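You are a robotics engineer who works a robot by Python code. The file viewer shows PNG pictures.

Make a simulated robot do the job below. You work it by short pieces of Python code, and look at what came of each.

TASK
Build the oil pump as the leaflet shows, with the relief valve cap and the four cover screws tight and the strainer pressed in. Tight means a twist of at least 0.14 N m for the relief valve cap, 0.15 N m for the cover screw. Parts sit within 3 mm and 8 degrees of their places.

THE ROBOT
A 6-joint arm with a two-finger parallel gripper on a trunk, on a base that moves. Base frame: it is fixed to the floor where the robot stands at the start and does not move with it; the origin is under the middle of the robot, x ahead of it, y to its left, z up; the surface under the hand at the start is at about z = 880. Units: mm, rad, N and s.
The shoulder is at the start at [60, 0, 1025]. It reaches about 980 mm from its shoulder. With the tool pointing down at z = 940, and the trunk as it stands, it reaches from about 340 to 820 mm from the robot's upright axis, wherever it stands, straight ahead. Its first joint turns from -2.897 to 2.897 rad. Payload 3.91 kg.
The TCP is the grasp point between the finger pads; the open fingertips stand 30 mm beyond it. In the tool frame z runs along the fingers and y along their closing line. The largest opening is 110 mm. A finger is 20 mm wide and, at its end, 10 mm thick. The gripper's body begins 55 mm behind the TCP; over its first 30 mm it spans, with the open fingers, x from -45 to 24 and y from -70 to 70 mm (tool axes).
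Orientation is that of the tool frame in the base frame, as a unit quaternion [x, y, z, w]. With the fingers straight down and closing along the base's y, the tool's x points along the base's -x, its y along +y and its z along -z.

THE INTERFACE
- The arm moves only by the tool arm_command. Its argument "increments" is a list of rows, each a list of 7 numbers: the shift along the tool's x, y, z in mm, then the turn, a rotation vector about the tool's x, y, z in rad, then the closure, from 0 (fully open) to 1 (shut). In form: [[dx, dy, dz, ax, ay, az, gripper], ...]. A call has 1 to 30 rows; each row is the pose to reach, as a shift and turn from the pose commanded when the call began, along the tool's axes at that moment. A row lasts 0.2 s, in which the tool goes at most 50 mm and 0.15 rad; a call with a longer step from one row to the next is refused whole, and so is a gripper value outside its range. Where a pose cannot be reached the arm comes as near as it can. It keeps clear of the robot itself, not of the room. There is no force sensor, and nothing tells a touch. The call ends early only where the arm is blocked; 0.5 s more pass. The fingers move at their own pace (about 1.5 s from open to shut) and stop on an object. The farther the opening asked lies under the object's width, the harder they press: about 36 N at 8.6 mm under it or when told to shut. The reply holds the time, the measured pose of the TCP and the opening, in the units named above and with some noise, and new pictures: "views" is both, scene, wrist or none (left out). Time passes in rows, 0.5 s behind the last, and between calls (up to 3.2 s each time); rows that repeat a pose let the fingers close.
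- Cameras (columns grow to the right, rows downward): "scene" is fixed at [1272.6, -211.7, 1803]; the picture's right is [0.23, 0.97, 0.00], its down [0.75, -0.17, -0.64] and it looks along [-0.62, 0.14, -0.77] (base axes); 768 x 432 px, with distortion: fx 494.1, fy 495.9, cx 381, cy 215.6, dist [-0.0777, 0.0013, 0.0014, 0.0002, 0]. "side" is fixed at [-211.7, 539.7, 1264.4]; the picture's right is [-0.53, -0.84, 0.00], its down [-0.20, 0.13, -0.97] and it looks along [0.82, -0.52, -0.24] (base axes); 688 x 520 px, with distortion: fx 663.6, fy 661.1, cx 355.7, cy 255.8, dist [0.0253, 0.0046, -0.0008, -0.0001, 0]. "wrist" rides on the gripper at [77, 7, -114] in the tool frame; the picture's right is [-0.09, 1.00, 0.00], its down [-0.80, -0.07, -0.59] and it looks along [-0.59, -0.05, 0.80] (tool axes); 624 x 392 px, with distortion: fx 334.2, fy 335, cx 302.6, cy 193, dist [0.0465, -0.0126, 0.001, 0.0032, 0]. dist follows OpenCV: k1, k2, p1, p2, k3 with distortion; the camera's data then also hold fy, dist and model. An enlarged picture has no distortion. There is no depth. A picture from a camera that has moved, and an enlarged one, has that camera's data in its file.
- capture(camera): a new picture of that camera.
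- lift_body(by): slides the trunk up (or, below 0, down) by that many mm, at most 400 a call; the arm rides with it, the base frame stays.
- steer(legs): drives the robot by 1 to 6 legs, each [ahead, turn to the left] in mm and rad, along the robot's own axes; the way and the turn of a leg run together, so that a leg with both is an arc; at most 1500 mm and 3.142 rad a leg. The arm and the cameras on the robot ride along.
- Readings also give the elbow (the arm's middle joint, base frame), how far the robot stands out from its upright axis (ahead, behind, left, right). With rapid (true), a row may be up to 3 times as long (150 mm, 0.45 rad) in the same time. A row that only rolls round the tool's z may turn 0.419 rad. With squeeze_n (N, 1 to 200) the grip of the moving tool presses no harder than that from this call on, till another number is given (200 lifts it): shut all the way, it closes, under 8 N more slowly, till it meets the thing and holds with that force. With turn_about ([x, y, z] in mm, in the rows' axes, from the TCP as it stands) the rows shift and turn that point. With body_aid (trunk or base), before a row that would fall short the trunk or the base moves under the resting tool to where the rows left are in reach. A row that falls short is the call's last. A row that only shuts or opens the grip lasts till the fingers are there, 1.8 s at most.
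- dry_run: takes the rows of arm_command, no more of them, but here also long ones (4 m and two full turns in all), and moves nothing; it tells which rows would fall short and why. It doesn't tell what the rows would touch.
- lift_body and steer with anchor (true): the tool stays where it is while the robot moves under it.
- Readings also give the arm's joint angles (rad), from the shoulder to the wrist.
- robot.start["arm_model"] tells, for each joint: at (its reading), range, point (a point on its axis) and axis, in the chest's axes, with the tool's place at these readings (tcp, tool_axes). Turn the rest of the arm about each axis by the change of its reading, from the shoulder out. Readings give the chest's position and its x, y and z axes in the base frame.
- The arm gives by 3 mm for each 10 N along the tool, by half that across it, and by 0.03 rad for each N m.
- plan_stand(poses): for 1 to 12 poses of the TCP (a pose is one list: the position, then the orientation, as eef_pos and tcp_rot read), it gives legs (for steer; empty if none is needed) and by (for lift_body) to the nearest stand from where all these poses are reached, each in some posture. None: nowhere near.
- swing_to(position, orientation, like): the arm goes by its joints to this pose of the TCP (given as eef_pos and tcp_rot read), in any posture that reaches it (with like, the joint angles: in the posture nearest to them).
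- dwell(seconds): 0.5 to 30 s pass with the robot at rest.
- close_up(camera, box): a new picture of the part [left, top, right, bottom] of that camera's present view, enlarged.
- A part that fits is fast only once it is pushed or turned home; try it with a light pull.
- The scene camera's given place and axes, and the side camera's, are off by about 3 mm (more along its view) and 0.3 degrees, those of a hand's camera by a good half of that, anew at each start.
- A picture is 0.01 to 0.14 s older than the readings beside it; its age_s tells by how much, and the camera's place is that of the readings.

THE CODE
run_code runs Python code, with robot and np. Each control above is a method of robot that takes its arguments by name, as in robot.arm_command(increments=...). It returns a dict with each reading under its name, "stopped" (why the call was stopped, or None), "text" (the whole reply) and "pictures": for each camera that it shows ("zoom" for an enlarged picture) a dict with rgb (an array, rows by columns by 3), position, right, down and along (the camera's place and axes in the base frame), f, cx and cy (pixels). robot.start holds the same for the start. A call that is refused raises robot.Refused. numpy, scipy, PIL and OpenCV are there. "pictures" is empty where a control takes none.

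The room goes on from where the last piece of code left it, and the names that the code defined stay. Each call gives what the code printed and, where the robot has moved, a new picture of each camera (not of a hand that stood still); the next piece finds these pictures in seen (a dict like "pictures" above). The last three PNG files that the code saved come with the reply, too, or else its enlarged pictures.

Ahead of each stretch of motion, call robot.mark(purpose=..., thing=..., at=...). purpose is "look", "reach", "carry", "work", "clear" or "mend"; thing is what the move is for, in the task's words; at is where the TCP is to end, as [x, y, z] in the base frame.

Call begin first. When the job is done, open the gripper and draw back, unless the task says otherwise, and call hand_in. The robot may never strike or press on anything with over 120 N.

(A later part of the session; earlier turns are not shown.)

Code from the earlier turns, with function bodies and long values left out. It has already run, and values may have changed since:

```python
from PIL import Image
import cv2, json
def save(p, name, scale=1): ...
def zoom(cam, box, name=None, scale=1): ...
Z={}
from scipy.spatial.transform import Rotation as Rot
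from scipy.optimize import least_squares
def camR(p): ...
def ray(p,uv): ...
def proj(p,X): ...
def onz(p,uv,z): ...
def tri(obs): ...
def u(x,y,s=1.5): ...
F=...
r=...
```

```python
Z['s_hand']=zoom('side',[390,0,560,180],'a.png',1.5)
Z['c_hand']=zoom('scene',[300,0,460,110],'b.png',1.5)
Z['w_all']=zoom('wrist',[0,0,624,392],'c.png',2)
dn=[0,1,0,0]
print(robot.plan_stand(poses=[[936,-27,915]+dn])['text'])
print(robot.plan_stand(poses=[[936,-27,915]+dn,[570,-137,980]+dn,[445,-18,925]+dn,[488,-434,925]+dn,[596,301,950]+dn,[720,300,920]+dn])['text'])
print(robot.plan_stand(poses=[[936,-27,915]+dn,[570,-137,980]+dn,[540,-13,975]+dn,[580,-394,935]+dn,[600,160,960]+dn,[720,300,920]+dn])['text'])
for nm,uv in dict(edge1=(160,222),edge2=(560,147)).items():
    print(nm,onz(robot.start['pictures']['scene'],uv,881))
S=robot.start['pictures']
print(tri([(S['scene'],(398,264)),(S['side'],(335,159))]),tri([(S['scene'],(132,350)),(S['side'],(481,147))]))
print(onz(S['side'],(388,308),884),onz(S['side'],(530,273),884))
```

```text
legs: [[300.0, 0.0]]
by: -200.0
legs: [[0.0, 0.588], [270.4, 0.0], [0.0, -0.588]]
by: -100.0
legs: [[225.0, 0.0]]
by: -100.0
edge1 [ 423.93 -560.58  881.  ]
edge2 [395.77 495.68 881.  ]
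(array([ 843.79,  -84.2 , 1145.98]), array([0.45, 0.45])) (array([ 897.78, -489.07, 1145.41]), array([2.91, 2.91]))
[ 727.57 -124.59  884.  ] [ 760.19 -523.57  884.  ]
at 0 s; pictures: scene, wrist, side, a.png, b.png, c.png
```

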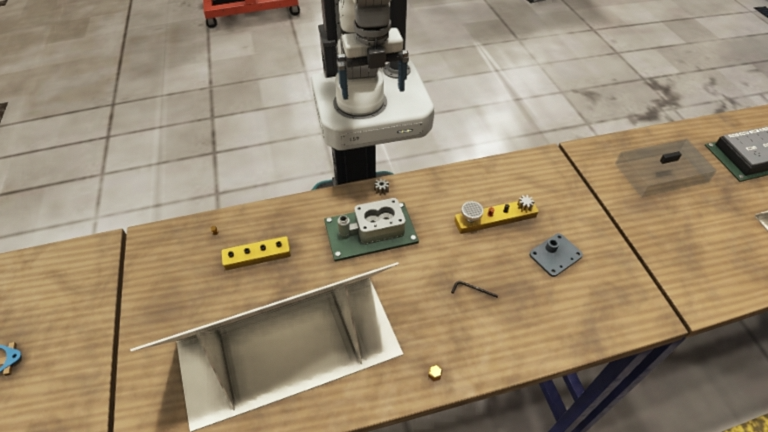

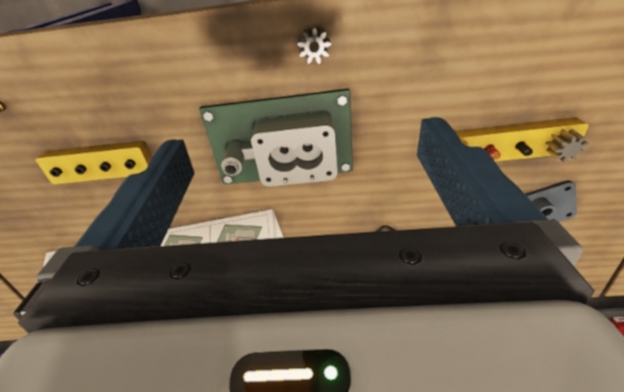

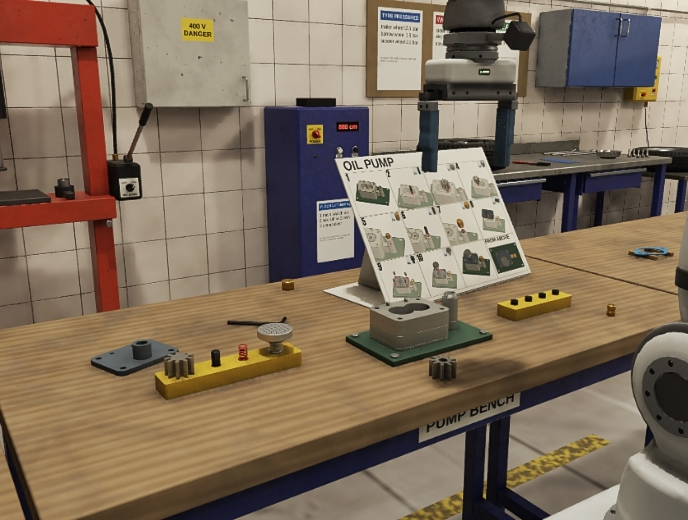

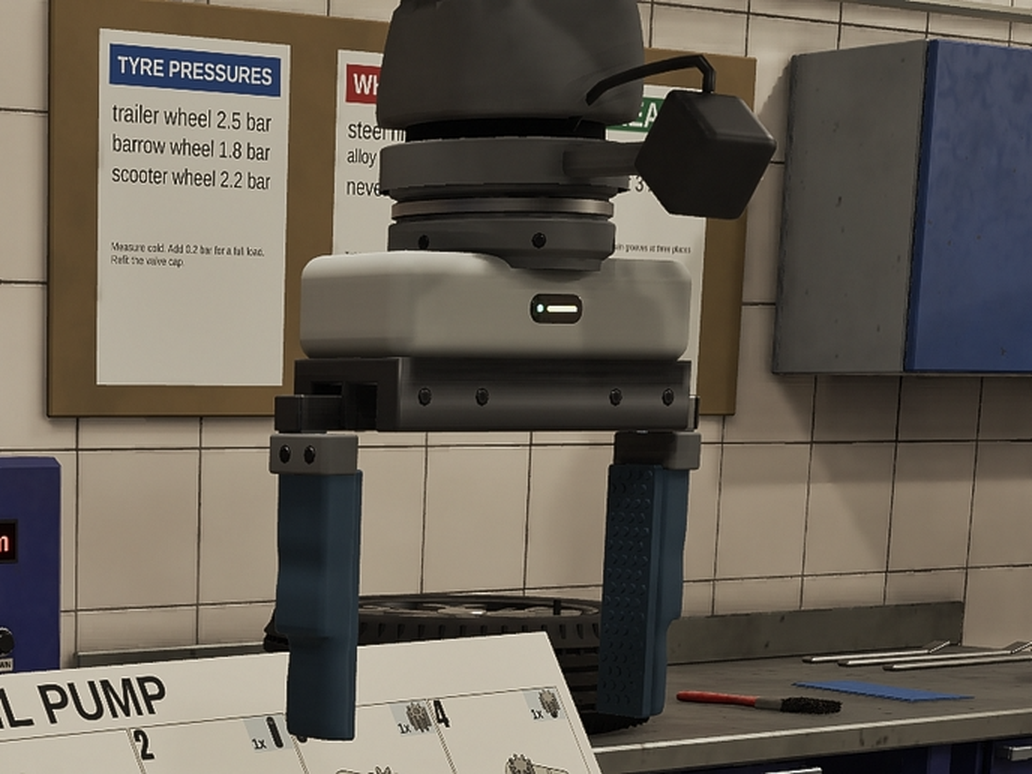

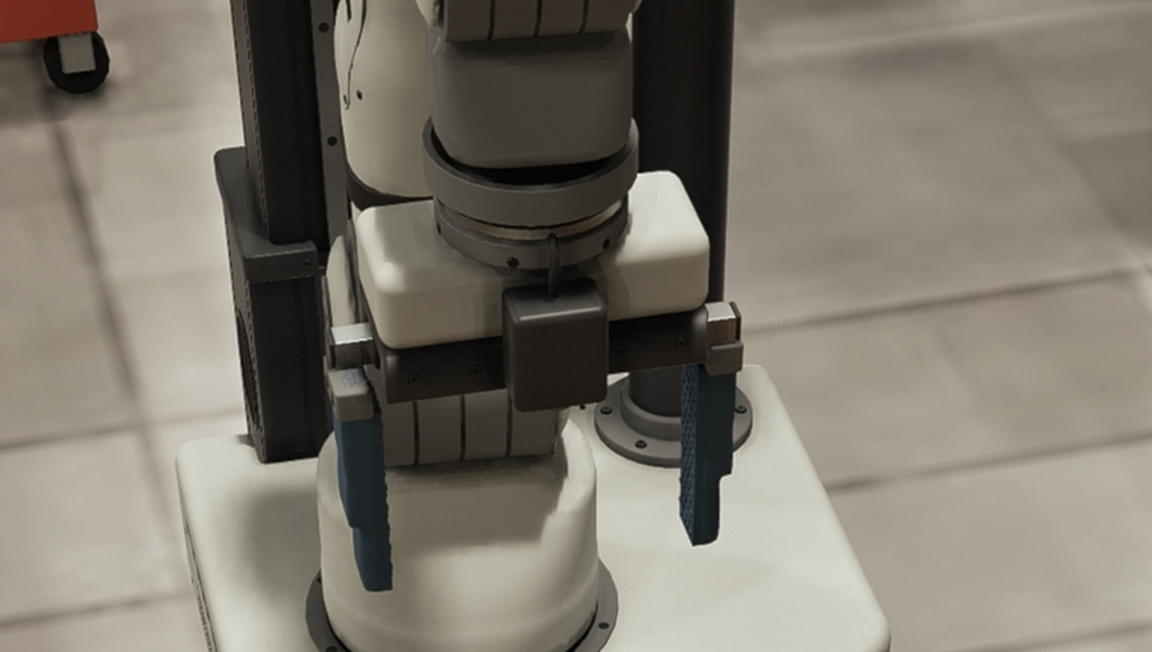

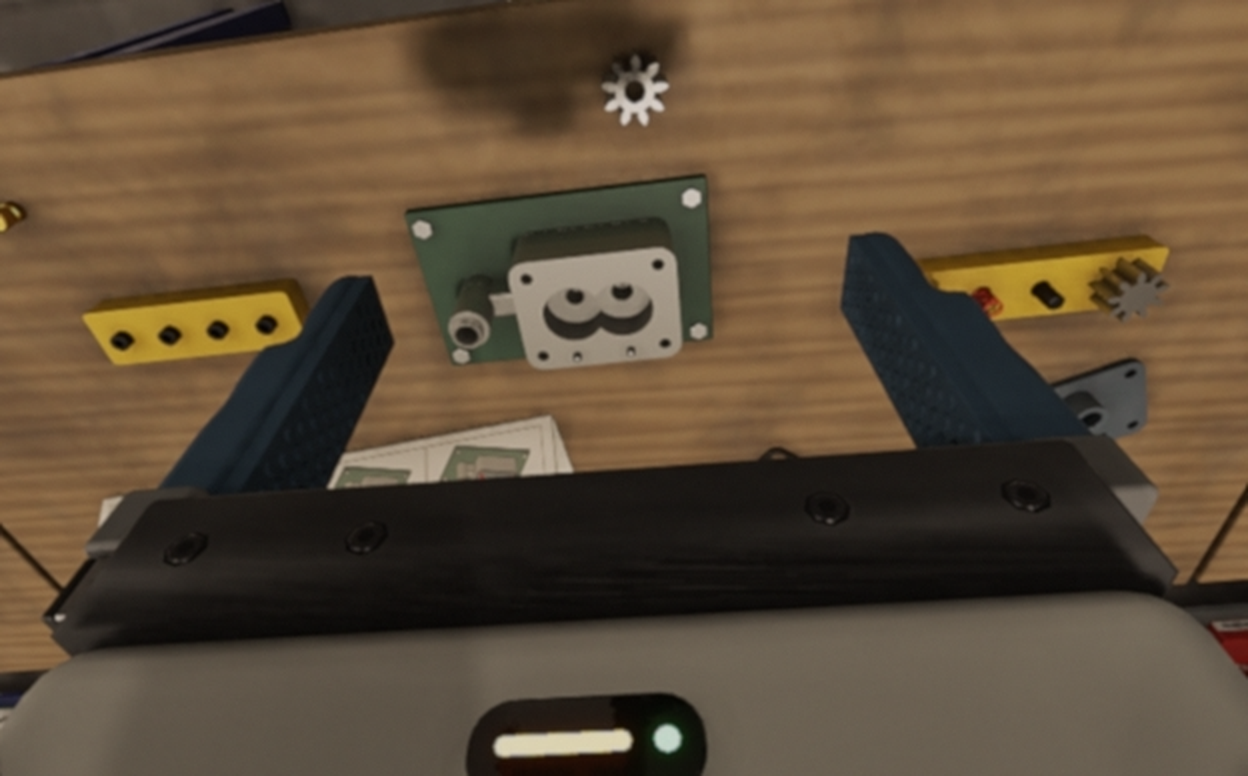

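```python
from scipy.ndimage import map_coordinates, gaussian_filter
from PIL import ImageDraw
FULL={c:{k:v for k,v in robot.start['pictures'][c].items() if k!='rgb'} for c in ['scene','side','wrist']}
SIZE={'scene':(768,432),'side':(688,520),'wrist':(624,392)}
def projd(p,X):
    c=(np.array(X,float)-p['position'])@camR(p).T
    x,y=c[0]/c[2],c[1]/c[2]; k1,k2,p1,p2,k3=p['dist']; r2=x*x+y*y
    g=1+k1*r2+k2*r2*r2
    return np.array([p['f']*(x*g+2*p1*x*y+p2*(r2+2*x*x))+p['cx'], p['fy']*(y*g+p1*(r2+2*y*y)+2*p2*x*y)+p['cy']]), c[2]
STATE={'r':robot.start,'id':0}
def look(cam,X,mm=0,name=None,scale=1,n=1):
    if cam=='wrist':
        FULL['wrist']={k:v for k,v in robot.capture(camera='wrist')['pictures']['wrist'].items() if k!='rgb'}
    uv,d=projd(FULL[cam],X); W,H=SIZE[cam]
    h=max(H/6, mm*FULL[cam]['f']/d); w=h*W/H
    w=min(w,W);h=min(h,H)
    l=np.clip(uv[0]-w/2,0,W-w); t=np.clip(uv[1]-h/2,0,H-h)
    box=[round(l),round(t),round(l+w),round(t+h)]
    p=dict(zoom(cam,box))
    if n>1:
        p['rgb']=np.mean([p['rgb'].astype(float)]+[zoom(cam,box)['rgb'].astype(float) for i in range(n-1)],0)
    p['cam']=cam; p['sid']=STATE['id']
    if name: save(p,name,scale)
    return p
def basis(n):
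    n=np.array(n,float)/np.linalg.norm(n)
    a=np.array([1.,0,0]) if abs(n[0])<0.9 else np.array([0,1.,0])
    a=a-n*(a@n); a/=np.linalg.norm(a); return a,np.cross(n,a),n
def circ(C,r,n=(0,0,1),th=None):
    a,b,n=basis(n)
    if th is None: th=np.linspace(0,2*np.pi,73)
    return np.array(C,float)+r*(np.outer(np.cos(th),a)+np.outer(np.sin(th),b))
def gray(p,ch=None):
    g=p['rgb'].astype(float)
    g=g.mean(2) if ch is None else g@np.array(ch,float)
    return g
def edges(g,uv,nr,w,pol=0):
    s=np.arange(-w,w+0.01,0.25)
    P=uv[:,None,:]+s[None,:,None]*nr[:,None,:]
    v=map_coordinates(g,[P[...,1],P[...,0]],order=1,mode='nearest')
    d=np.gradient(gaussian_filter(v,(0,3)),axis=1)*4
    sc=np.abs(d) if pol==0 else d*pol
    i=np.clip(sc.argmax(1),1,len(s)-2); k=np.arange(len(uv))
    a,b,c=sc[k,i-1],sc[k,i],sc[k,i+1]
    off=np.clip(0.5*(a-c)/np.where(a-2*b+c<-1e-9,a-2*b+c,-1e9),-1,1)
    return uv+(s[i]+off*0.25)[:,None]*nr, b
def fitc(p,C,r,n=(0,0,1),pol=0,ws=(8,4,2.5),arc=(0,360),fixr=False,ch=None,N=90):
    """fit circle in the plane through C; pol=+1: brighter outside"""
    g=gaussian_filter(gray(p,ch),0.7); a,b,n=basis(n); C=np.array(C,float)
    arcs=arc if isinstance(arc[0],(tuple,list)) else [arc]
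    th=np.concatenate([np.radians(np.linspace(x,y,max(6,int(N*abs(y-x)/360)),endpoint=False)) for x,y in arcs])
    for w in ws:
        uv=proj(p,circ(C,r,n,th)); t=proj(p,circ(C,r,n,th+1e-3))-uv; t/=np.linalg.norm(t,axis=1)[:,None]
        nr=np.stack([t[:,1],-t[:,0]],1); nr*=np.sign(((uv-proj(p,C))*nr).sum(1))[:,None]
        e,st=edges(g,uv,nr,w,pol); wt=np.clip(st/np.percentile(st,70),0,1)
        def f(x): return wt*((proj(p,circ(C+x[0]*a+x[1]*b,r+(0 if fixr else x[2]),n,th))-e)*nr).sum(1)
        s=least_squares(f,[0,0,0],loss='soft_l1',f_scale=0.3); x=s.x
        C=C+x[0]*a+x[1]*b; r=r+(0 if fixr else x[2])
    return dict(C=C,r=r,n=n,uv=proj(p,C),rms=float(np.sqrt(np.mean(f([0,0,0])**2*0+s.fun**2))),e=e,p=p)
def show(p,name,curves=(),pts=(),scale=1.5,gamma=1,crop=None):
    a=np.clip(p['rgb'].astype(float)/255,0,1)**gamma*255
    im=Image.fromarray(a.astype(np.uint8)); im=im.resize((int(im.width*scale),int(im.height*scale)),Image.BICUBIC)
    d=ImageDraw.Draw(im)
    for c in curves:
        uv=(proj(p,np.array(c))+0.5)*scale-0.5; d.line([tuple(x) for x in uv],fill=(0,255,0),width=1)
    for q in pts:
        q=(np.array(q)+0.5)*scale-0.5; d.ellipse([q[0]-1,q[1]-1,q[0]+1,q[1]+1],fill=(255,0,0))
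    if crop: im=im.crop(crop)
    if name: im.save(name)
    return im
def fits_show(p,fs,name,**k): return show(p,name,[circ(f['C'],f['r'],f['n']) for f in fs],**k)
OBS=[]  # (name, pic meta, uv)
def meta(p): return {k:v for k,v in p.items() if k!='rgb'}
def seed(key,x,y,z): return onz(Z[key],u(x,y),z)
PB={}
PB['scene']=look('scene',[568,-75,935],n=3); PB['side']=look('side',[568,-70,935],n=3); PB['wrist']=look('wrist',[568,-75,935],95,n=3)
key={'scene':'c_body','side':'s_body','wrist':'w_body'}
for cam,nm in zip(PB,'abc'):
    p=PB[cam]; fs=[]
    for k in 'ABCD':
        a,x,y=[o for o in F[k] if o[0]==key[cam]][0]
        f=fitc(p,seed(a,x,y,940.6),3.8,pol=1,ws=(4,3,2)); fs.append(f); OBS.append((k,meta(p),f['uv'])); print(cam,k,f['C'],round(f['r'],2),round(f['rms'],2))
    H=np.array([f['C'] for f in fs]); c0=H.mean(0); ey=(H[1]+H[2]-H[0]-H[3]); ey/=np.linalg.norm(ey)
    for k,s,arc in [('PI',-1,(140,400)),('PD',1,(-40,220))]:
        f=fitc(p,c0+s*16*ey,19.5,pol=1,arc=arc); fs.append(f); OBS.append((k,meta(p),f['uv'])); print(cam,k,f['C'],round(f['r'],2),round(f['rms'],2))
    print(c0)
    fits_show(p,fs,nm+'.png')
```

```text
scene A [540.08 -94.11 940.6 ] 3.9 0.06
scene B [537.16 -12.22 940.6 ] 3.89 0.04
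scene C [595.06 -10.36 940.6 ] 3.9 0.04
scene D [597.96 -92.25 940.6 ] 3.9 0.06
scene PI [568.13 -68.17 940.6 ] 19.6 0.08
scene PD [566.98 -36.28 940.6 ] 19.61 0.07
[567.57 -52.23 940.6 ]
side A [540.06 -92.89 940.6 ] 3.97 0.04
side B [537.6  -11.43 940.6 ] 3.97 0.04
side C [595.45  -9.52 940.6 ] 3.96 0.06
side D [597.9  -91.01 940.6 ] 3.97 0.05
side PI [568.24 -67.05 940.6 ] 19.66 0.07
side PD [567.3  -35.42 940.6 ] 19.66 0.08
[567.75 -51.21 940.6 ]
wrist A [540.83 -96.84 940.6 ] 3.9 0.06
wrist B [538.02 -15.6  940.6 ] 3.89 0.05
wrist C [595.36 -13.74 940.6 ] 3.9 0.04
wrist D [598.24 -94.98 940.6 ] 3.89 0.05
wrist PI [568.68 -71.13 940.6 ] 19.43 0.22
wrist PD [567.52 -39.48 940.6 ] 19.47 0.2
[568.11 -55.29 940.6 ]
at 0 s; pictures: a.png, b.png, c.png
```

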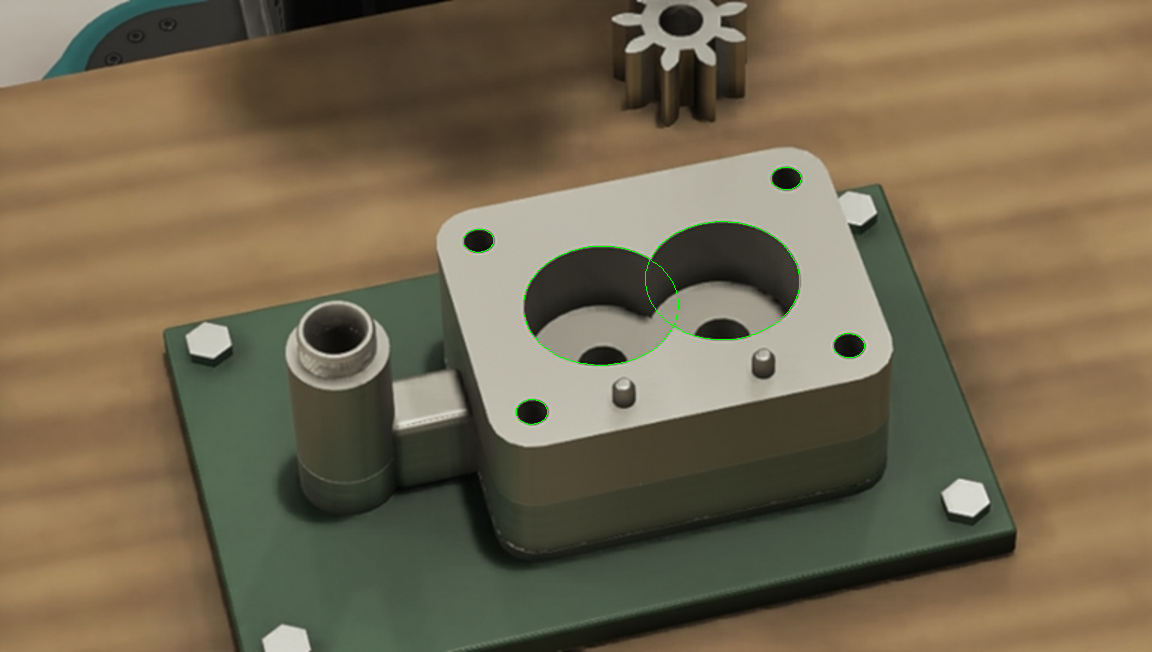

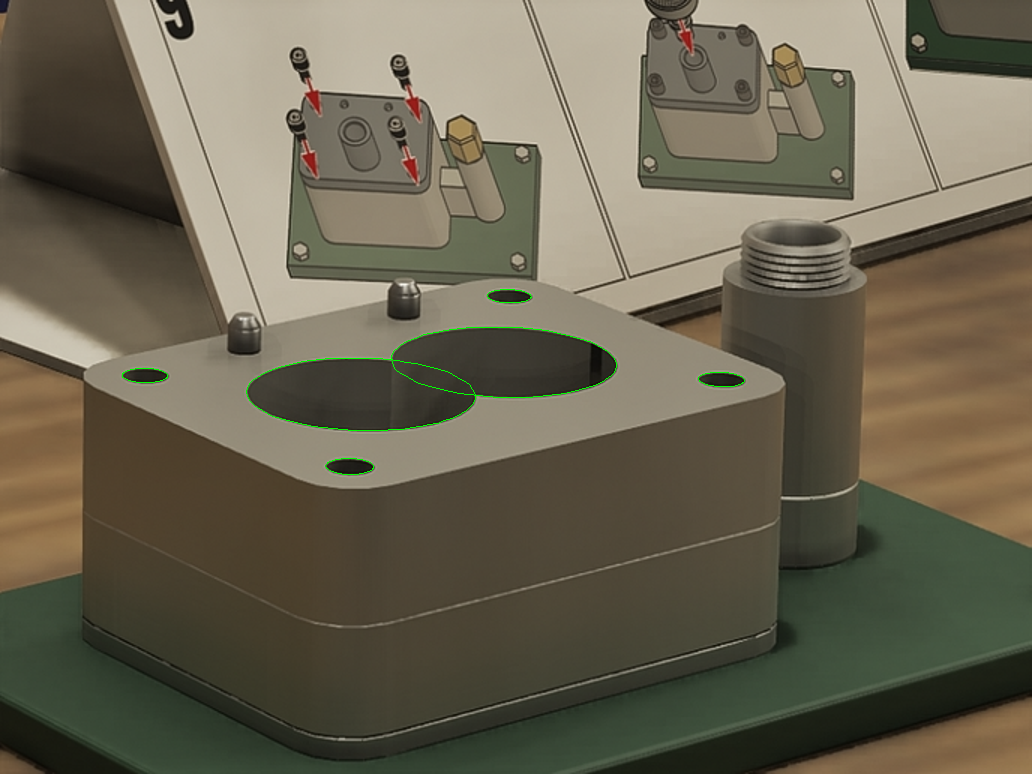

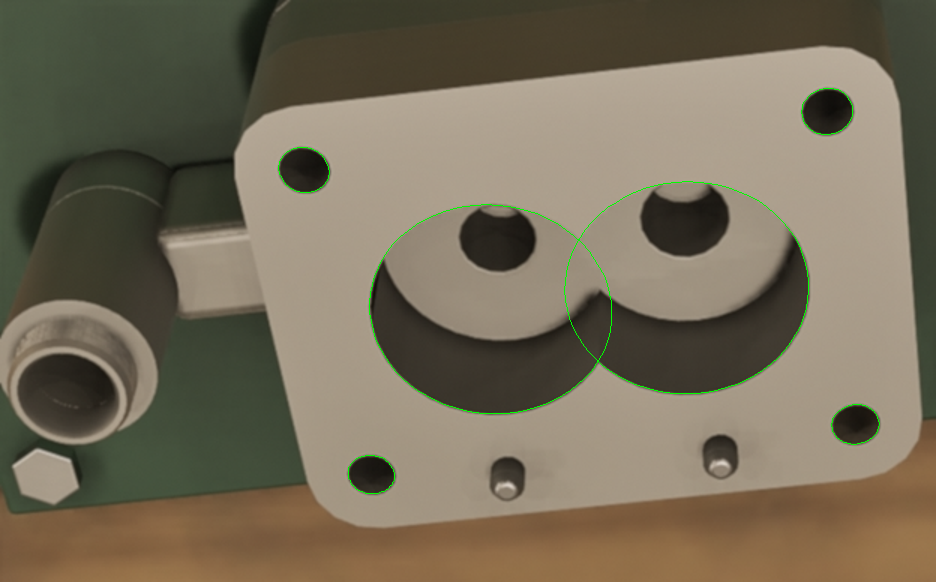

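```python
P={}
P['s_shaft']=look('side',[597,255,915],n=3,name='a.png',scale=1.5)
P['c_shaft']=look('scene',[597,235,915],n=3,name='b.png',scale=1.5)
P['w_shaft']=look('wrist',[597,255,915],n=3,name='c.png',scale=1.5)
```

```text
at 0 s; pictures: a.png, b.png, c.png
```

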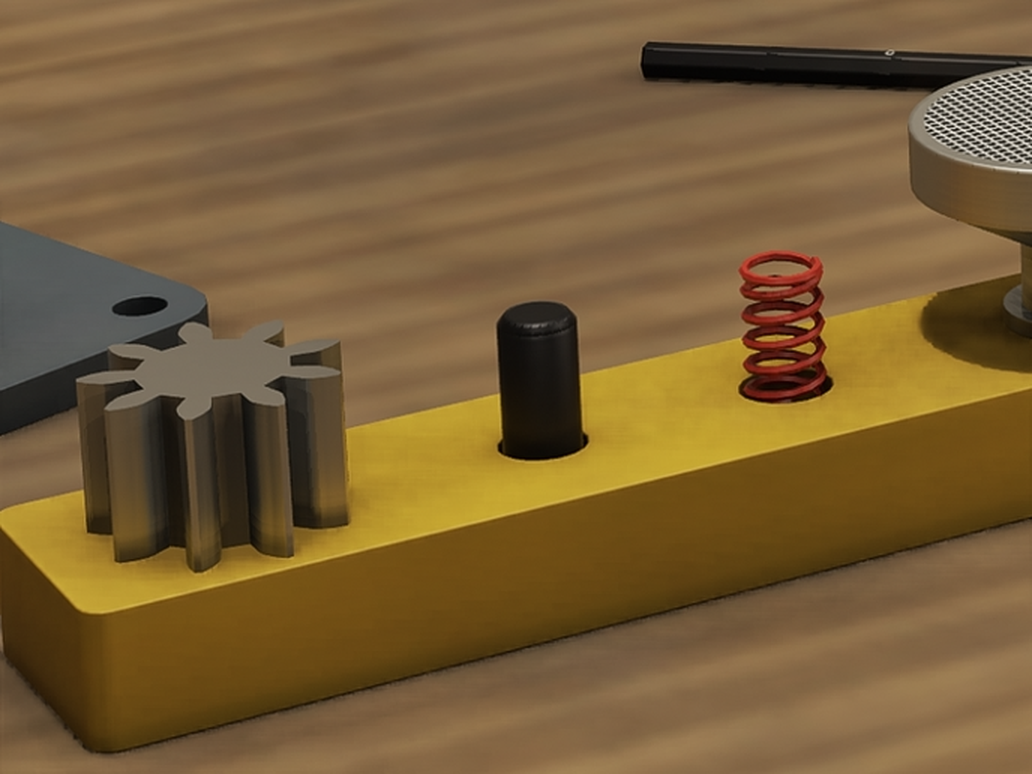

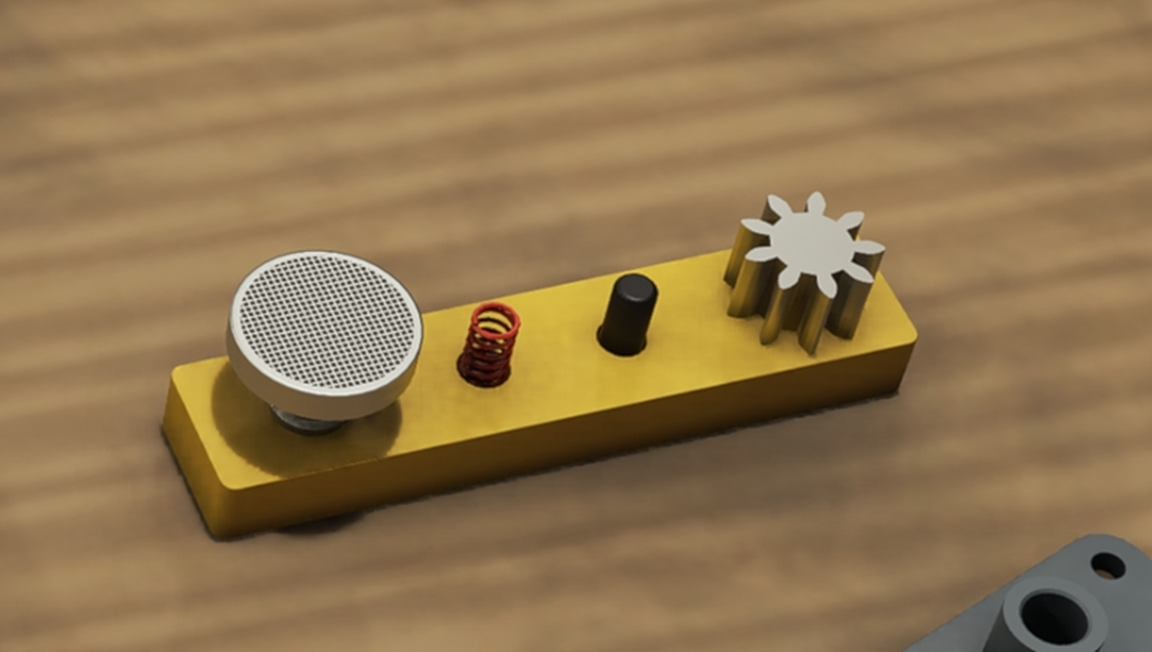

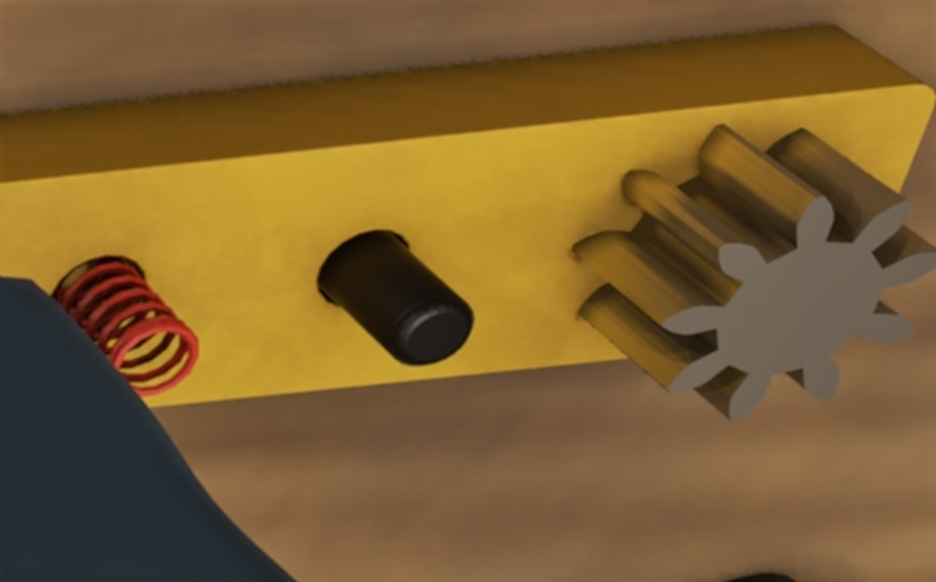

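```python
def rect(p,C,half=25,res=0.1,ex=(0,1,0),ey=(1,0,0)):
    # image right = +y, image down = +x  (as seen from above)
    s=np.arange(-half,half+1e-6,res); U,V=np.meshgrid(s,s)
    X=np.array(C,float)+U[...,None]*np.array(ex)+V[...,None]*np.array(ey)
    uv=proj(p,X.reshape(-1,3)).reshape(*U.shape,2).astype(np.float32)
    return cv2.remap(p['rgb'].astype(np.float32),uv[...,0],uv[...,1],cv2.INTER_CUBIC)
def tile(ims,name,gamma=1):
    h=max(i.shape[0] for i in ims)
    a=np.concatenate([np.pad(i,((0,h-i.shape[0]),(0,4),(0,0))) for i in ims],1)
    Image.fromarray((np.clip(a/255,0,1)**gamma*255).astype(np.uint8)).save(name)
P['s_idler']=look('side',[445,-18,900],n=3);P['c_idler']=look('scene',[445,-18,900],n=3);P['w_idler']=look('wrist',[445,-20,905],n=3)
tile([rect(P[k],[445,-18.5,906.7]) for k in ['s_idler','c_idler','w_idler']],'a.png')
P['s_cover']=look('side',[720,300,890],n=3); P['c_cover']=look('scene',[725,300,890],n=3)
tile([P['s_cover']['rgb'],P['c_cover']['rgb']],'b.png')
P['s_hand']=look('side',[428,-35,1225],n=3); P['c_hand']=look('scene',[428,-35,1225],n=3)
tile([P['s_hand']['rgb'],P['c_hand']['rgb']],'c.png',0.6)
```

```text
at 0 s; pictures: a.png, b.png, c.png
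```

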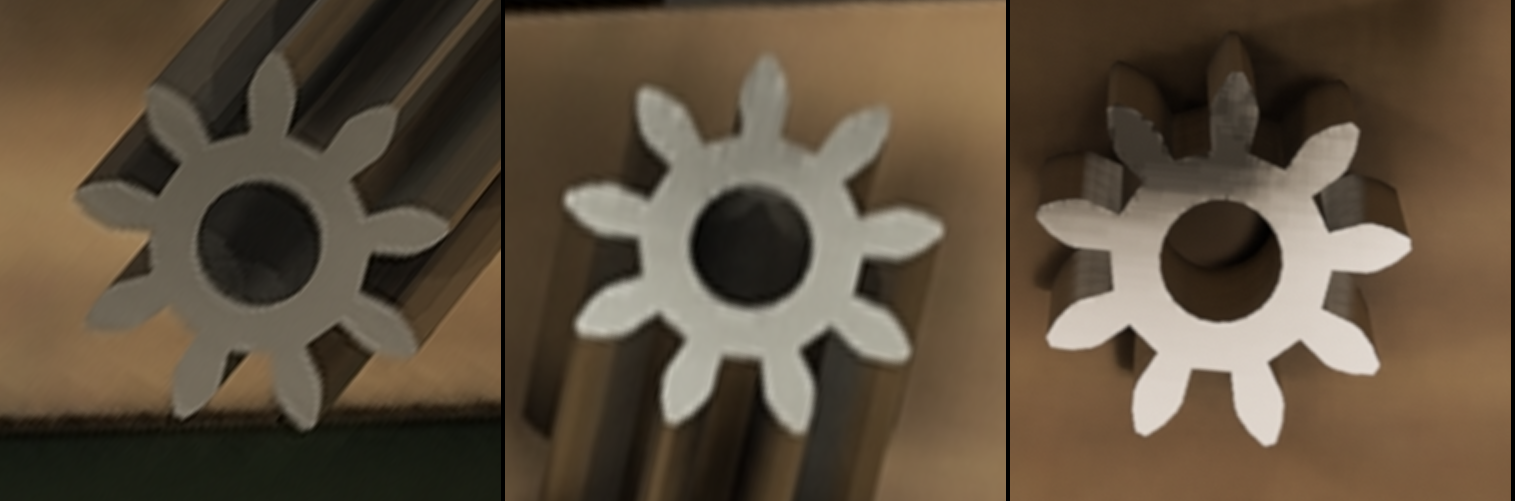

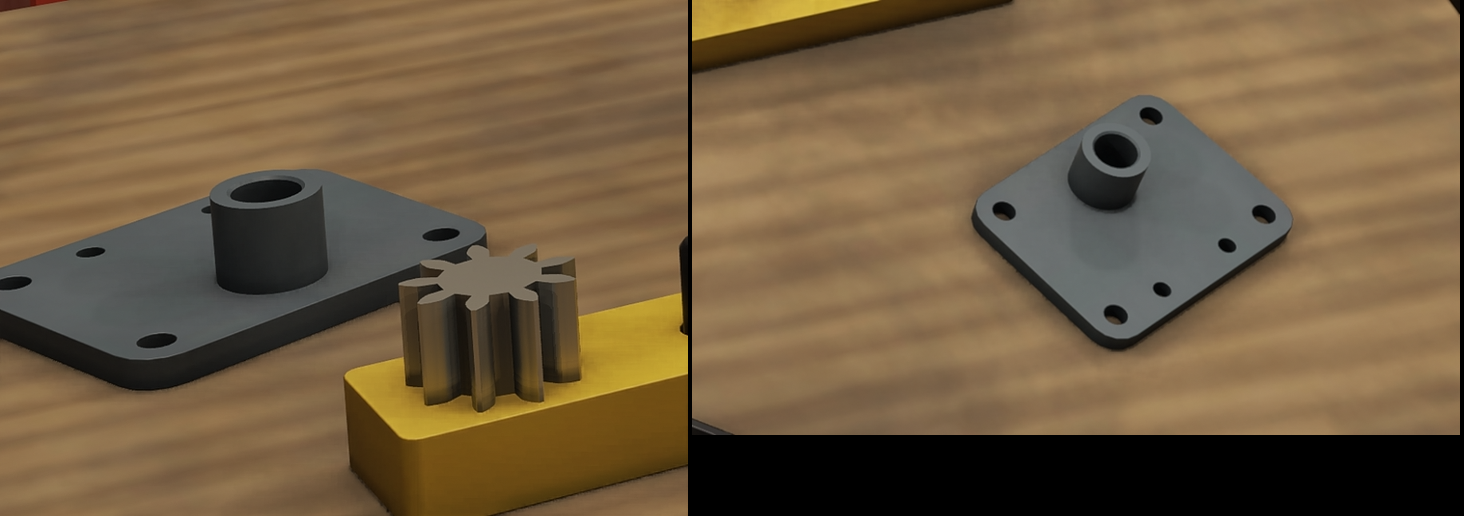

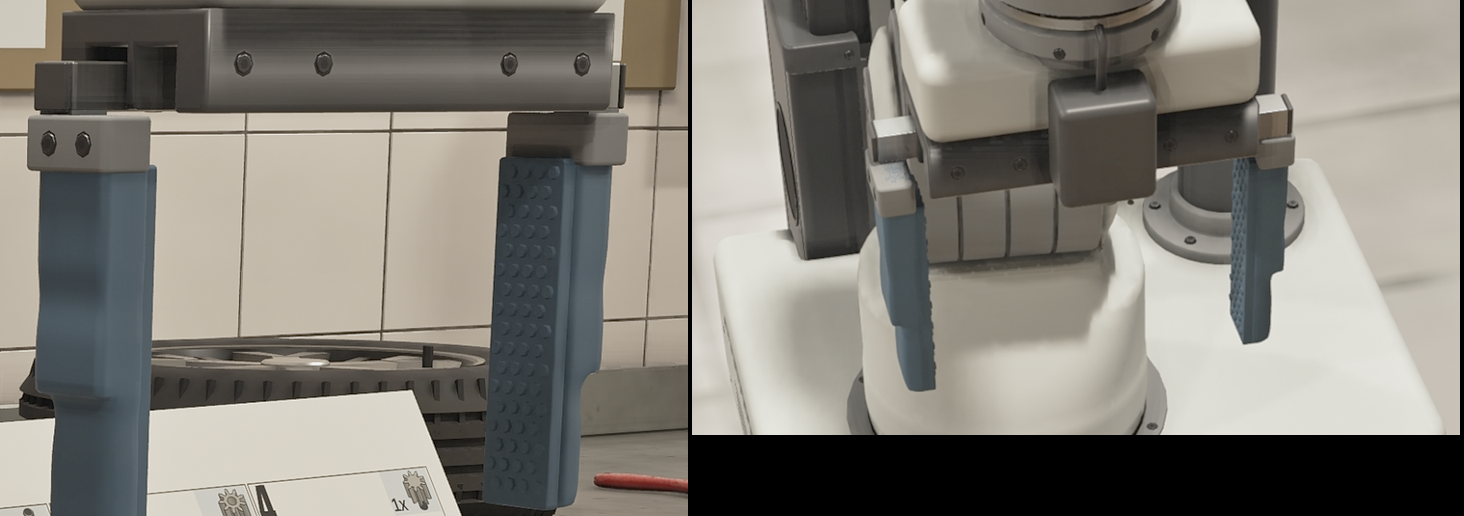

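```python
def fitm(ps,model,x0,ws=(8,4,2.5),pol=0,ch=None,prior=None,fs=0.3):
    """model(x,p)->(pts Nx3, outward normals Nx3, tangents Nx3); edge fit in several pictures"""
    gs=[gaussian_filter(gray(p,ch),0.7) for p in ps]; x=np.array(x0,float)
    for w in ws:
        D=[]
        for p,g in zip(ps,gs):
            X,Nn,T=model(x,p); uv=proj(p,X); t=proj(p,X+0.01*T)-uv; t/=np.linalg.norm(t,axis=1)[:,None]
            nr=np.stack([t[:,1],-t[:,0]],1); nr*=np.sign(((proj(p,X+0.01*Nn)-uv)*nr).sum(1))[:,None]
            e,st=edges(g,uv,nr,w,pol); ok=(uv[:,0]>w)&(uv[:,1]>w)&(uv[:,0]<g.shape[1]-w)&(uv[:,1]<g.shape[0]-w)
            D.append((p,e,nr,ok*np.clip(st/np.percentile(st,70),0,1)))
        def f(x):
            r=[wt*((proj(p,model(x,p)[0])-e)*nr).sum(1) for p,e,nr,wt in D]
            if prior is not None: r.append(np.atleast_1d(prior(x)))
            return np.concatenate(r)
        s=least_squares(f,x,loss='soft_l1',f_scale=fs,x_scale='jac'); x=s.x
    return x,float(np.sqrt(np.mean(s.fun**2))),[d[1] for d in D]
GR=np.array([11.6,13,14.5,16,17.5,18.8]); GW=np.array([1.8,2.1,2.3,2.15,1.6,0.75])
def gear_pts(C,ph,R=np.eye(3),W=None,root=11.3,teeth=range(9),tip=None):
    W=GW if W is None else W
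    r=np.linspace(12.2,18.6,9); w=np.interp(r,GR,W); dw=np.gradient(w,r)
    X=[];N=[];T=[]
    for k in teeth:
        a=ph+k*2*np.pi/9; e=np.array([np.cos(a),np.sin(a),0]); t=np.array([-np.sin(a),np.cos(a),0])
        for s in(-1,1):
            X.append(np.outer(r,e)+s*np.outer(w,t)); T.append(e+s*np.outer(dw,t)); N.append(s*t-np.outer(dw,e))
        b=a+np.radians([15,20,25]); E=np.stack([np.cos(b),np.sin(b),0*b],1)
        X.append(root*E);N.append(E);T.append(np.cross([0,0,1],E))
        if tip: X.append([tip*e]);N.append([e]);T.append([t])
    X,N,T=[np.concatenate(v)@R.T for v in (X,N,T)]
    return X+C,N,T
def addobs(k,p,uv):
    global OBS
    OBS=[o for o in OBS if not(o[0]==k and o[1]['cam']==p['cam'] and o[1]['sid']==p['sid'])]
    OBS.append((k,meta(p),np.array(uv)))
for k,c in [('s_idler',[444.3,-17.6]),('c_idler',[444.5,-18.9]),('w_idler',[446,-22.4])]:
    f=fitc(P[k],c+[906.7],6.1,pol=1); print(k,f['C'],f['r'],f['rms']); addobs('idler',P[k],f['uv'])
    x,rms,e=fitm([P[k]],lambda x,p:gear_pts(np.array([x[0],x[1],906.7]),x[2],W=x[3:9],root=x[9],tip=x[10]),list(f['C'][:2])+[np.radians(95)]+list(GW)+[11.3,19.2],pol=-1,ws=(5,3,2))
    print(x[:2],np.degrees(x[2]),x[3:],rms)
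    if k=='c_idler': GW=x[3:9].copy()
ims=[]
for k,c in [('s_shaft',[595.7,301.2]),('c_shaft',[595.7,301.2]),('w_shaft',onz(P['w_shaft'],u(798,308),928.9)[:2])]:
    best=min([fitm([P[k]],lambda x,p:gear_pts(np.array([x[0],x[1],928.9]),x[2]),list(c)+[np.radians(a)],ws=(6,3,2),pol=0 if k[0]!='c' else -1,ch=(-0.3,0,1)) for a in (0,10,20,30)],key=lambda t:t[1])
    x=best[0]; print(k,x[:2],np.degrees(x[2]),best[1]); addobs('drive',P[k],proj(P[k],[x[0],x[1],928.9]))
    ims.append(np.array(show(P[k],None,pts=proj(P[k],gear_pts(np.array([x[0],x[1],928.9]),x[2])[0]),scale=1)))
tile(ims,'a.png')
# cover
cv_={'cB':((156,340),(1151-692,116)),'cA':((441,234),(1004-692,210)),'cC':((12,283),(1264-692,214)),'cd2':((90,252),(1227-692,245)),'cD':(None,(1116-692,314)),'cd1':(None,(1162-692,289))}
for k,(a,b) in cv_.items():
    for p,q in((P['s_cover'],a),(P['c_cover'],b)):
        if q is None or (k=='cC' and p['cam']=='side'): continue
        f=fitc(p,onz(p,q,888),3.3 if 'd' in k else 4.2,pol=1,ws=(4,3,2)); print(k,p['cam'],f['C'],round(f['r'],2),round(f['rms'],2)); addobs(k,p,f['uv'])
```

```text
s_idler [444.32 -17.65 906.7 ] 6.199456088245384 0.05140356631993876
[444.33 -17.64] 95.01343397892033 [ 1.95  2.19  2.42  2.22  1.62  0.78 11.01 19.11] 0.08407942318548284
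c_idler [444.65 -18.92 906.7 ] 6.109075643665607 0.041343312233915
[444.68 -18.95] 95.10184377579208 [ 2.03  2.24  2.51  2.3   1.68  0.85 11.13 19.19] 0.08813866706695966
w_idler [446.07 -22.45 906.7 ] 6.109695611632917 0.08387438999384923
[446.08 -22.45] 95.03075740305779 [ 1.99  2.21  2.47  2.23  1.59  0.73 10.99 19.05] 0.11144564926916924
s_shaft [595.74 300.96] 31.839296871178036 0.29166640681639455
c_shaft [595.42 300.65] 31.890582461144525 0.1403152157885912
w_shaft [594.73 292.29] -6.6212722052374025 0.300915902670844
cB side [697.05 350.54 888.  ] 4.42 0.19
cB scene [686.91 353.83 888.  ] 4.41 0.06
cA side [726.78 273.75 888.  ] 4.42 0.18
cA scene [716.91 277.   888.  ] 4.42 0.05
cC scene [741.12 374.83 888.  ] 4.41 0.05
cd2 side [761.79 350.89 888.  ] 3.32 0.15
cd2 scene [751.37 354.02 888.  ] 3.31 0.04
cD scene [771.08 298.01 888.  ] 4.41 0.05
cd1 scene [764.5 320.3 888. ] 3.3 0.06
at 0 s; pictures: none, as the robot has not moved
```

```python
TCP0=np.array(robot.start['eef_pos']); R0=Rot.from_quat(robot.start['tcp_rot']).as_matrix()
w0=FULL['wrist']
print('cam in tool', R0.T@(w0['position']-TCP0), '\n', (camR(w0)@R0).round(4).tolist())
sv=[(244,63),(323,63),(509,63),(582,64)]; wv=[(1026,495),(826,508),(366,537),(185,548)]
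ims=[]
for i in range(4):
    X,res=tri([(P['s_hand'],sv[i]),(Z['w_all'],u(*wv[i],2))]); print(R0.T@(X-TCP0),res)
    Xw=onz(Z['w_all'],u(*wv[i],2),X[2])
    P['w_rail%d'%i]=look('wrist',Xw,n=3); ims.append(P['w_rail%d'%i]['rgb'][60:330,150:480]*3)
tile(ims,'a.png',0.8)
P['w_fl']=look('wrist',[428,-92,1175],35,n=4);P['w_fr']=look('wrist',[428,22,1175],35,n=4)
tile([P['w_fl']['rgb'],P['w_fr']['rgb']],'b.png',0.5)
P['s_f1']=look('side',[428,-35,1190],n=4)
show(P['s_f1'],'c.png',gamma=0.55)
```

```text
cam in tool [  77.5    8.5 -113.8] 
 [[-0.0889, 0.996, 0.0013], [-0.8003, -0.0707, -0.5953], [-0.5929, -0.054, 0.8035]]
[ 23.13  46.78 -65.94] [1.18 1.18]
[ 23.32  26.43 -66.11] [1.08 1.08]
[ 24.83 -21.94 -66.78] [0.36 0.36]
[ 25.05 -41.92 -66.68] [0.01 0.01]
at 0 s; pictures: a.png, b.png, c.png
```

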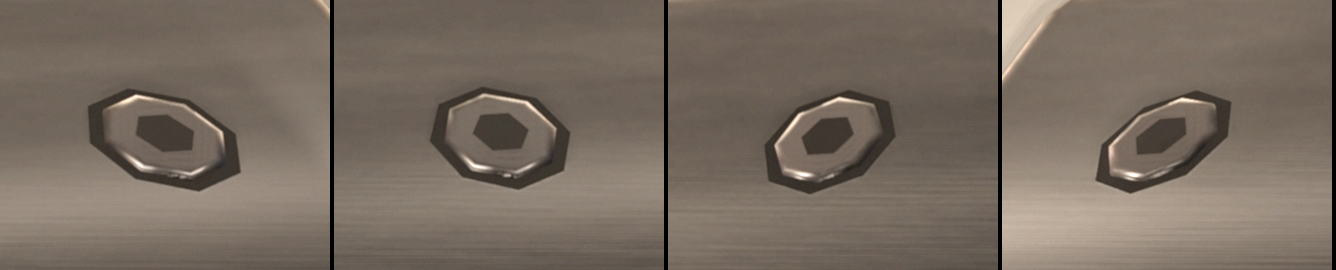

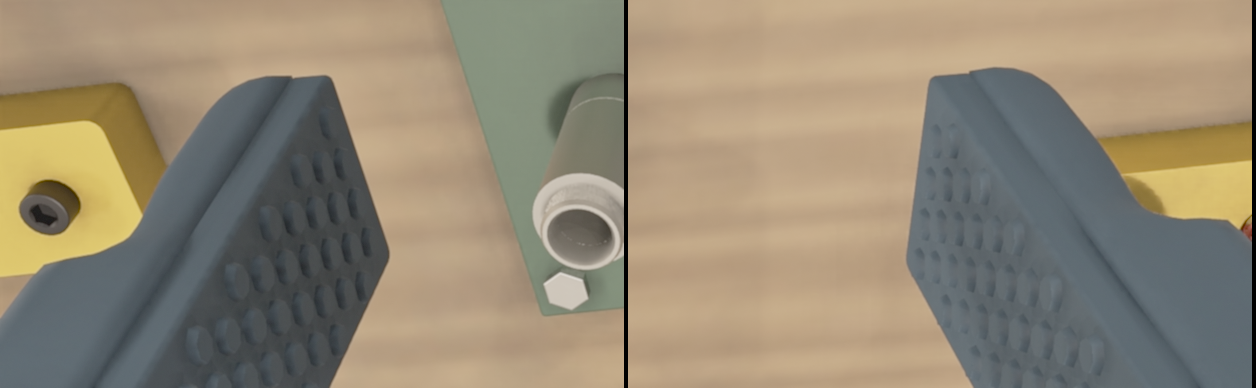

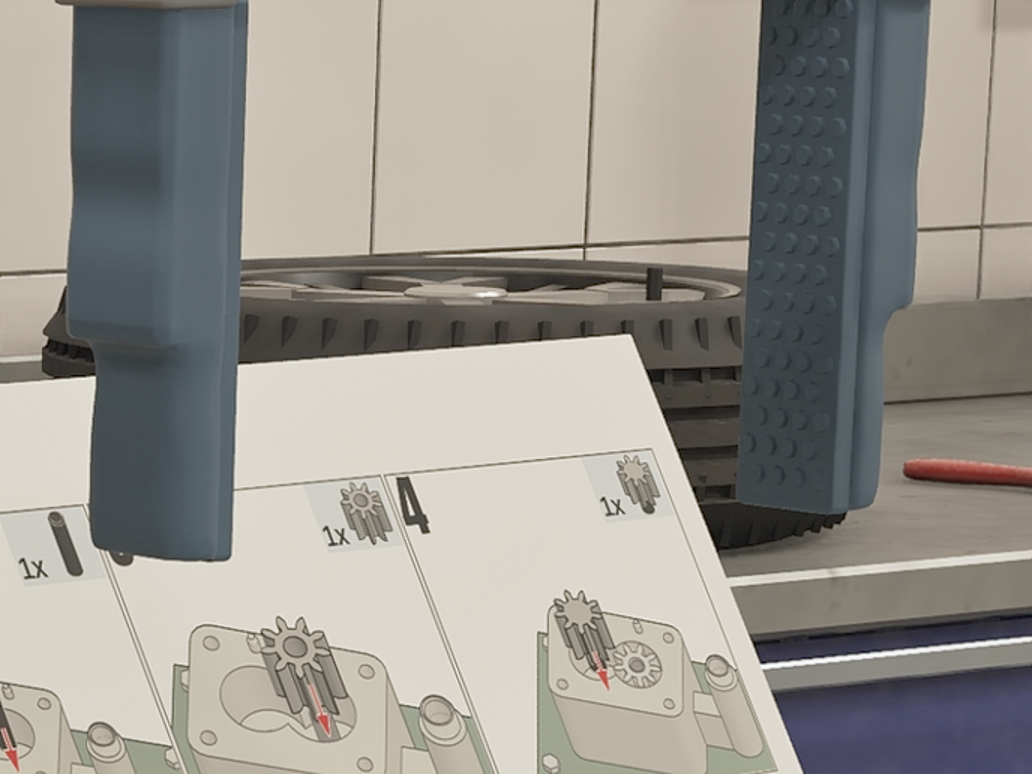

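```python
print(robot.start['tcp_rot'], robot.start['eef_pos'], robot.start['joint angles'])
AM=robot.start['arm_model']
def fk(r):
    q=np.array(r['joint angles']); T=np.eye(4); T[:3,:3]=np.array(AM['tool_axes']).T; T[:3,3]=AM['tcp']
    for i in range(6,-1,-1):
        ax=np.array(AM['axis'][i]); 
        if not ax.any(): continue
        Rj=Rot.from_rotvec(ax/np.linalg.norm(ax)*(q[i]-AM['at'][i])).as_matrix(); pt=np.array(AM['point'][i])
        J=np.eye(4); J[:3,:3]=Rj; J[:3,3]=pt-Rj@pt; T=J@T
    Cx=np.eye(4); Cx[:3,:3]=np.array(r['chest axes']).T; Cx[:3,3]=r['chest position']
    return Cx@T
print(fk(robot.start))
ys=[44,24,-24,-44]
for i in range(4):
    p=P['w_rail%d'%i]; c=[(165+150,133+60),(501-334+150,132+60),(828-668+150,135+60),(1161-1002+150,135+60)][i]
    addobs('T_rail%d'%i,p,c)
    X,_=tri([(P['s_hand'],sv[i]),(p,c)])
    f=fitc(P['s_hand'],X,2.4,n=(-1,0,0),pol=1,ws=(4,3,2)); print(f['uv'],sv[i],f['r'],f['rms']); addobs('T_rail%d'%i,P['s_hand'],sv[i])
addobs('T_Ln',P['w_fl'],(330,76));addobs('T_Lf',P['w_fl'],(389,254));addobs('T_Rn',P['w_fr'],(302,78));addobs('T_Rf',P['w_fr'],(278,264))
addobs('T_Ln',P['s_f1'],u(835,512));addobs('T_Lf',P['s_f1'],u(737,499));addobs('T_Rn',P['s_f1'],u(231,559))
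addobs('T_Rf',P['c_hand'],(552,343));addobs('T_Rn',P['c_hand'],(537,313));addobs('T_Lf',P['c_hand'],(243,388))
# screws in the rack + plunger + strainer
P['s_scr']=look('side',[577,-340,905],n=3);P['c_scr']=look('scene',[560,-360,905],n=3);P['w_scr']=look('wrist',[577,-340,910],n=3)
tile([P[k]['rgb'] for k in ['s_scr','c_scr']],'a.png',0.6); show(P['w_scr'],'b.png',gamma=0.6)
p=P['c_hand']; show(p,'c.png',gamma=0.6,scale=3,crop=(500,700,1900,1305),pts=[(552,343),(537,313),(243,388)])
```

```text
[0.0, 1.0, 0.0, 0.0] [428.4, -34.8, 1197.8] [0.094, -0.098, 0.0, 1.834, 0.0, 1.407, -0.094]
[[  -1.      0.     -0.    427.96]
 [   0.      1.      0.    -34.72]
 [   0.      0.     -1.   1198.33]
 [   0.      0.      0.      1.  ]]
[243.38  65.86] (244, 63) 1.9421999986842742 0.4014966258875247
[323.23  63.93] (323, 63) 2.2706023799684845 0.33591458427737736
[508.87  63.75] (509, 63) 2.356115058676449 0.17786186926984313
[581.74  63.88] (582, 64) 2.348642375846376 0.16099999574175927
at 0 s; pictures: a.png, b.png, c.png
```

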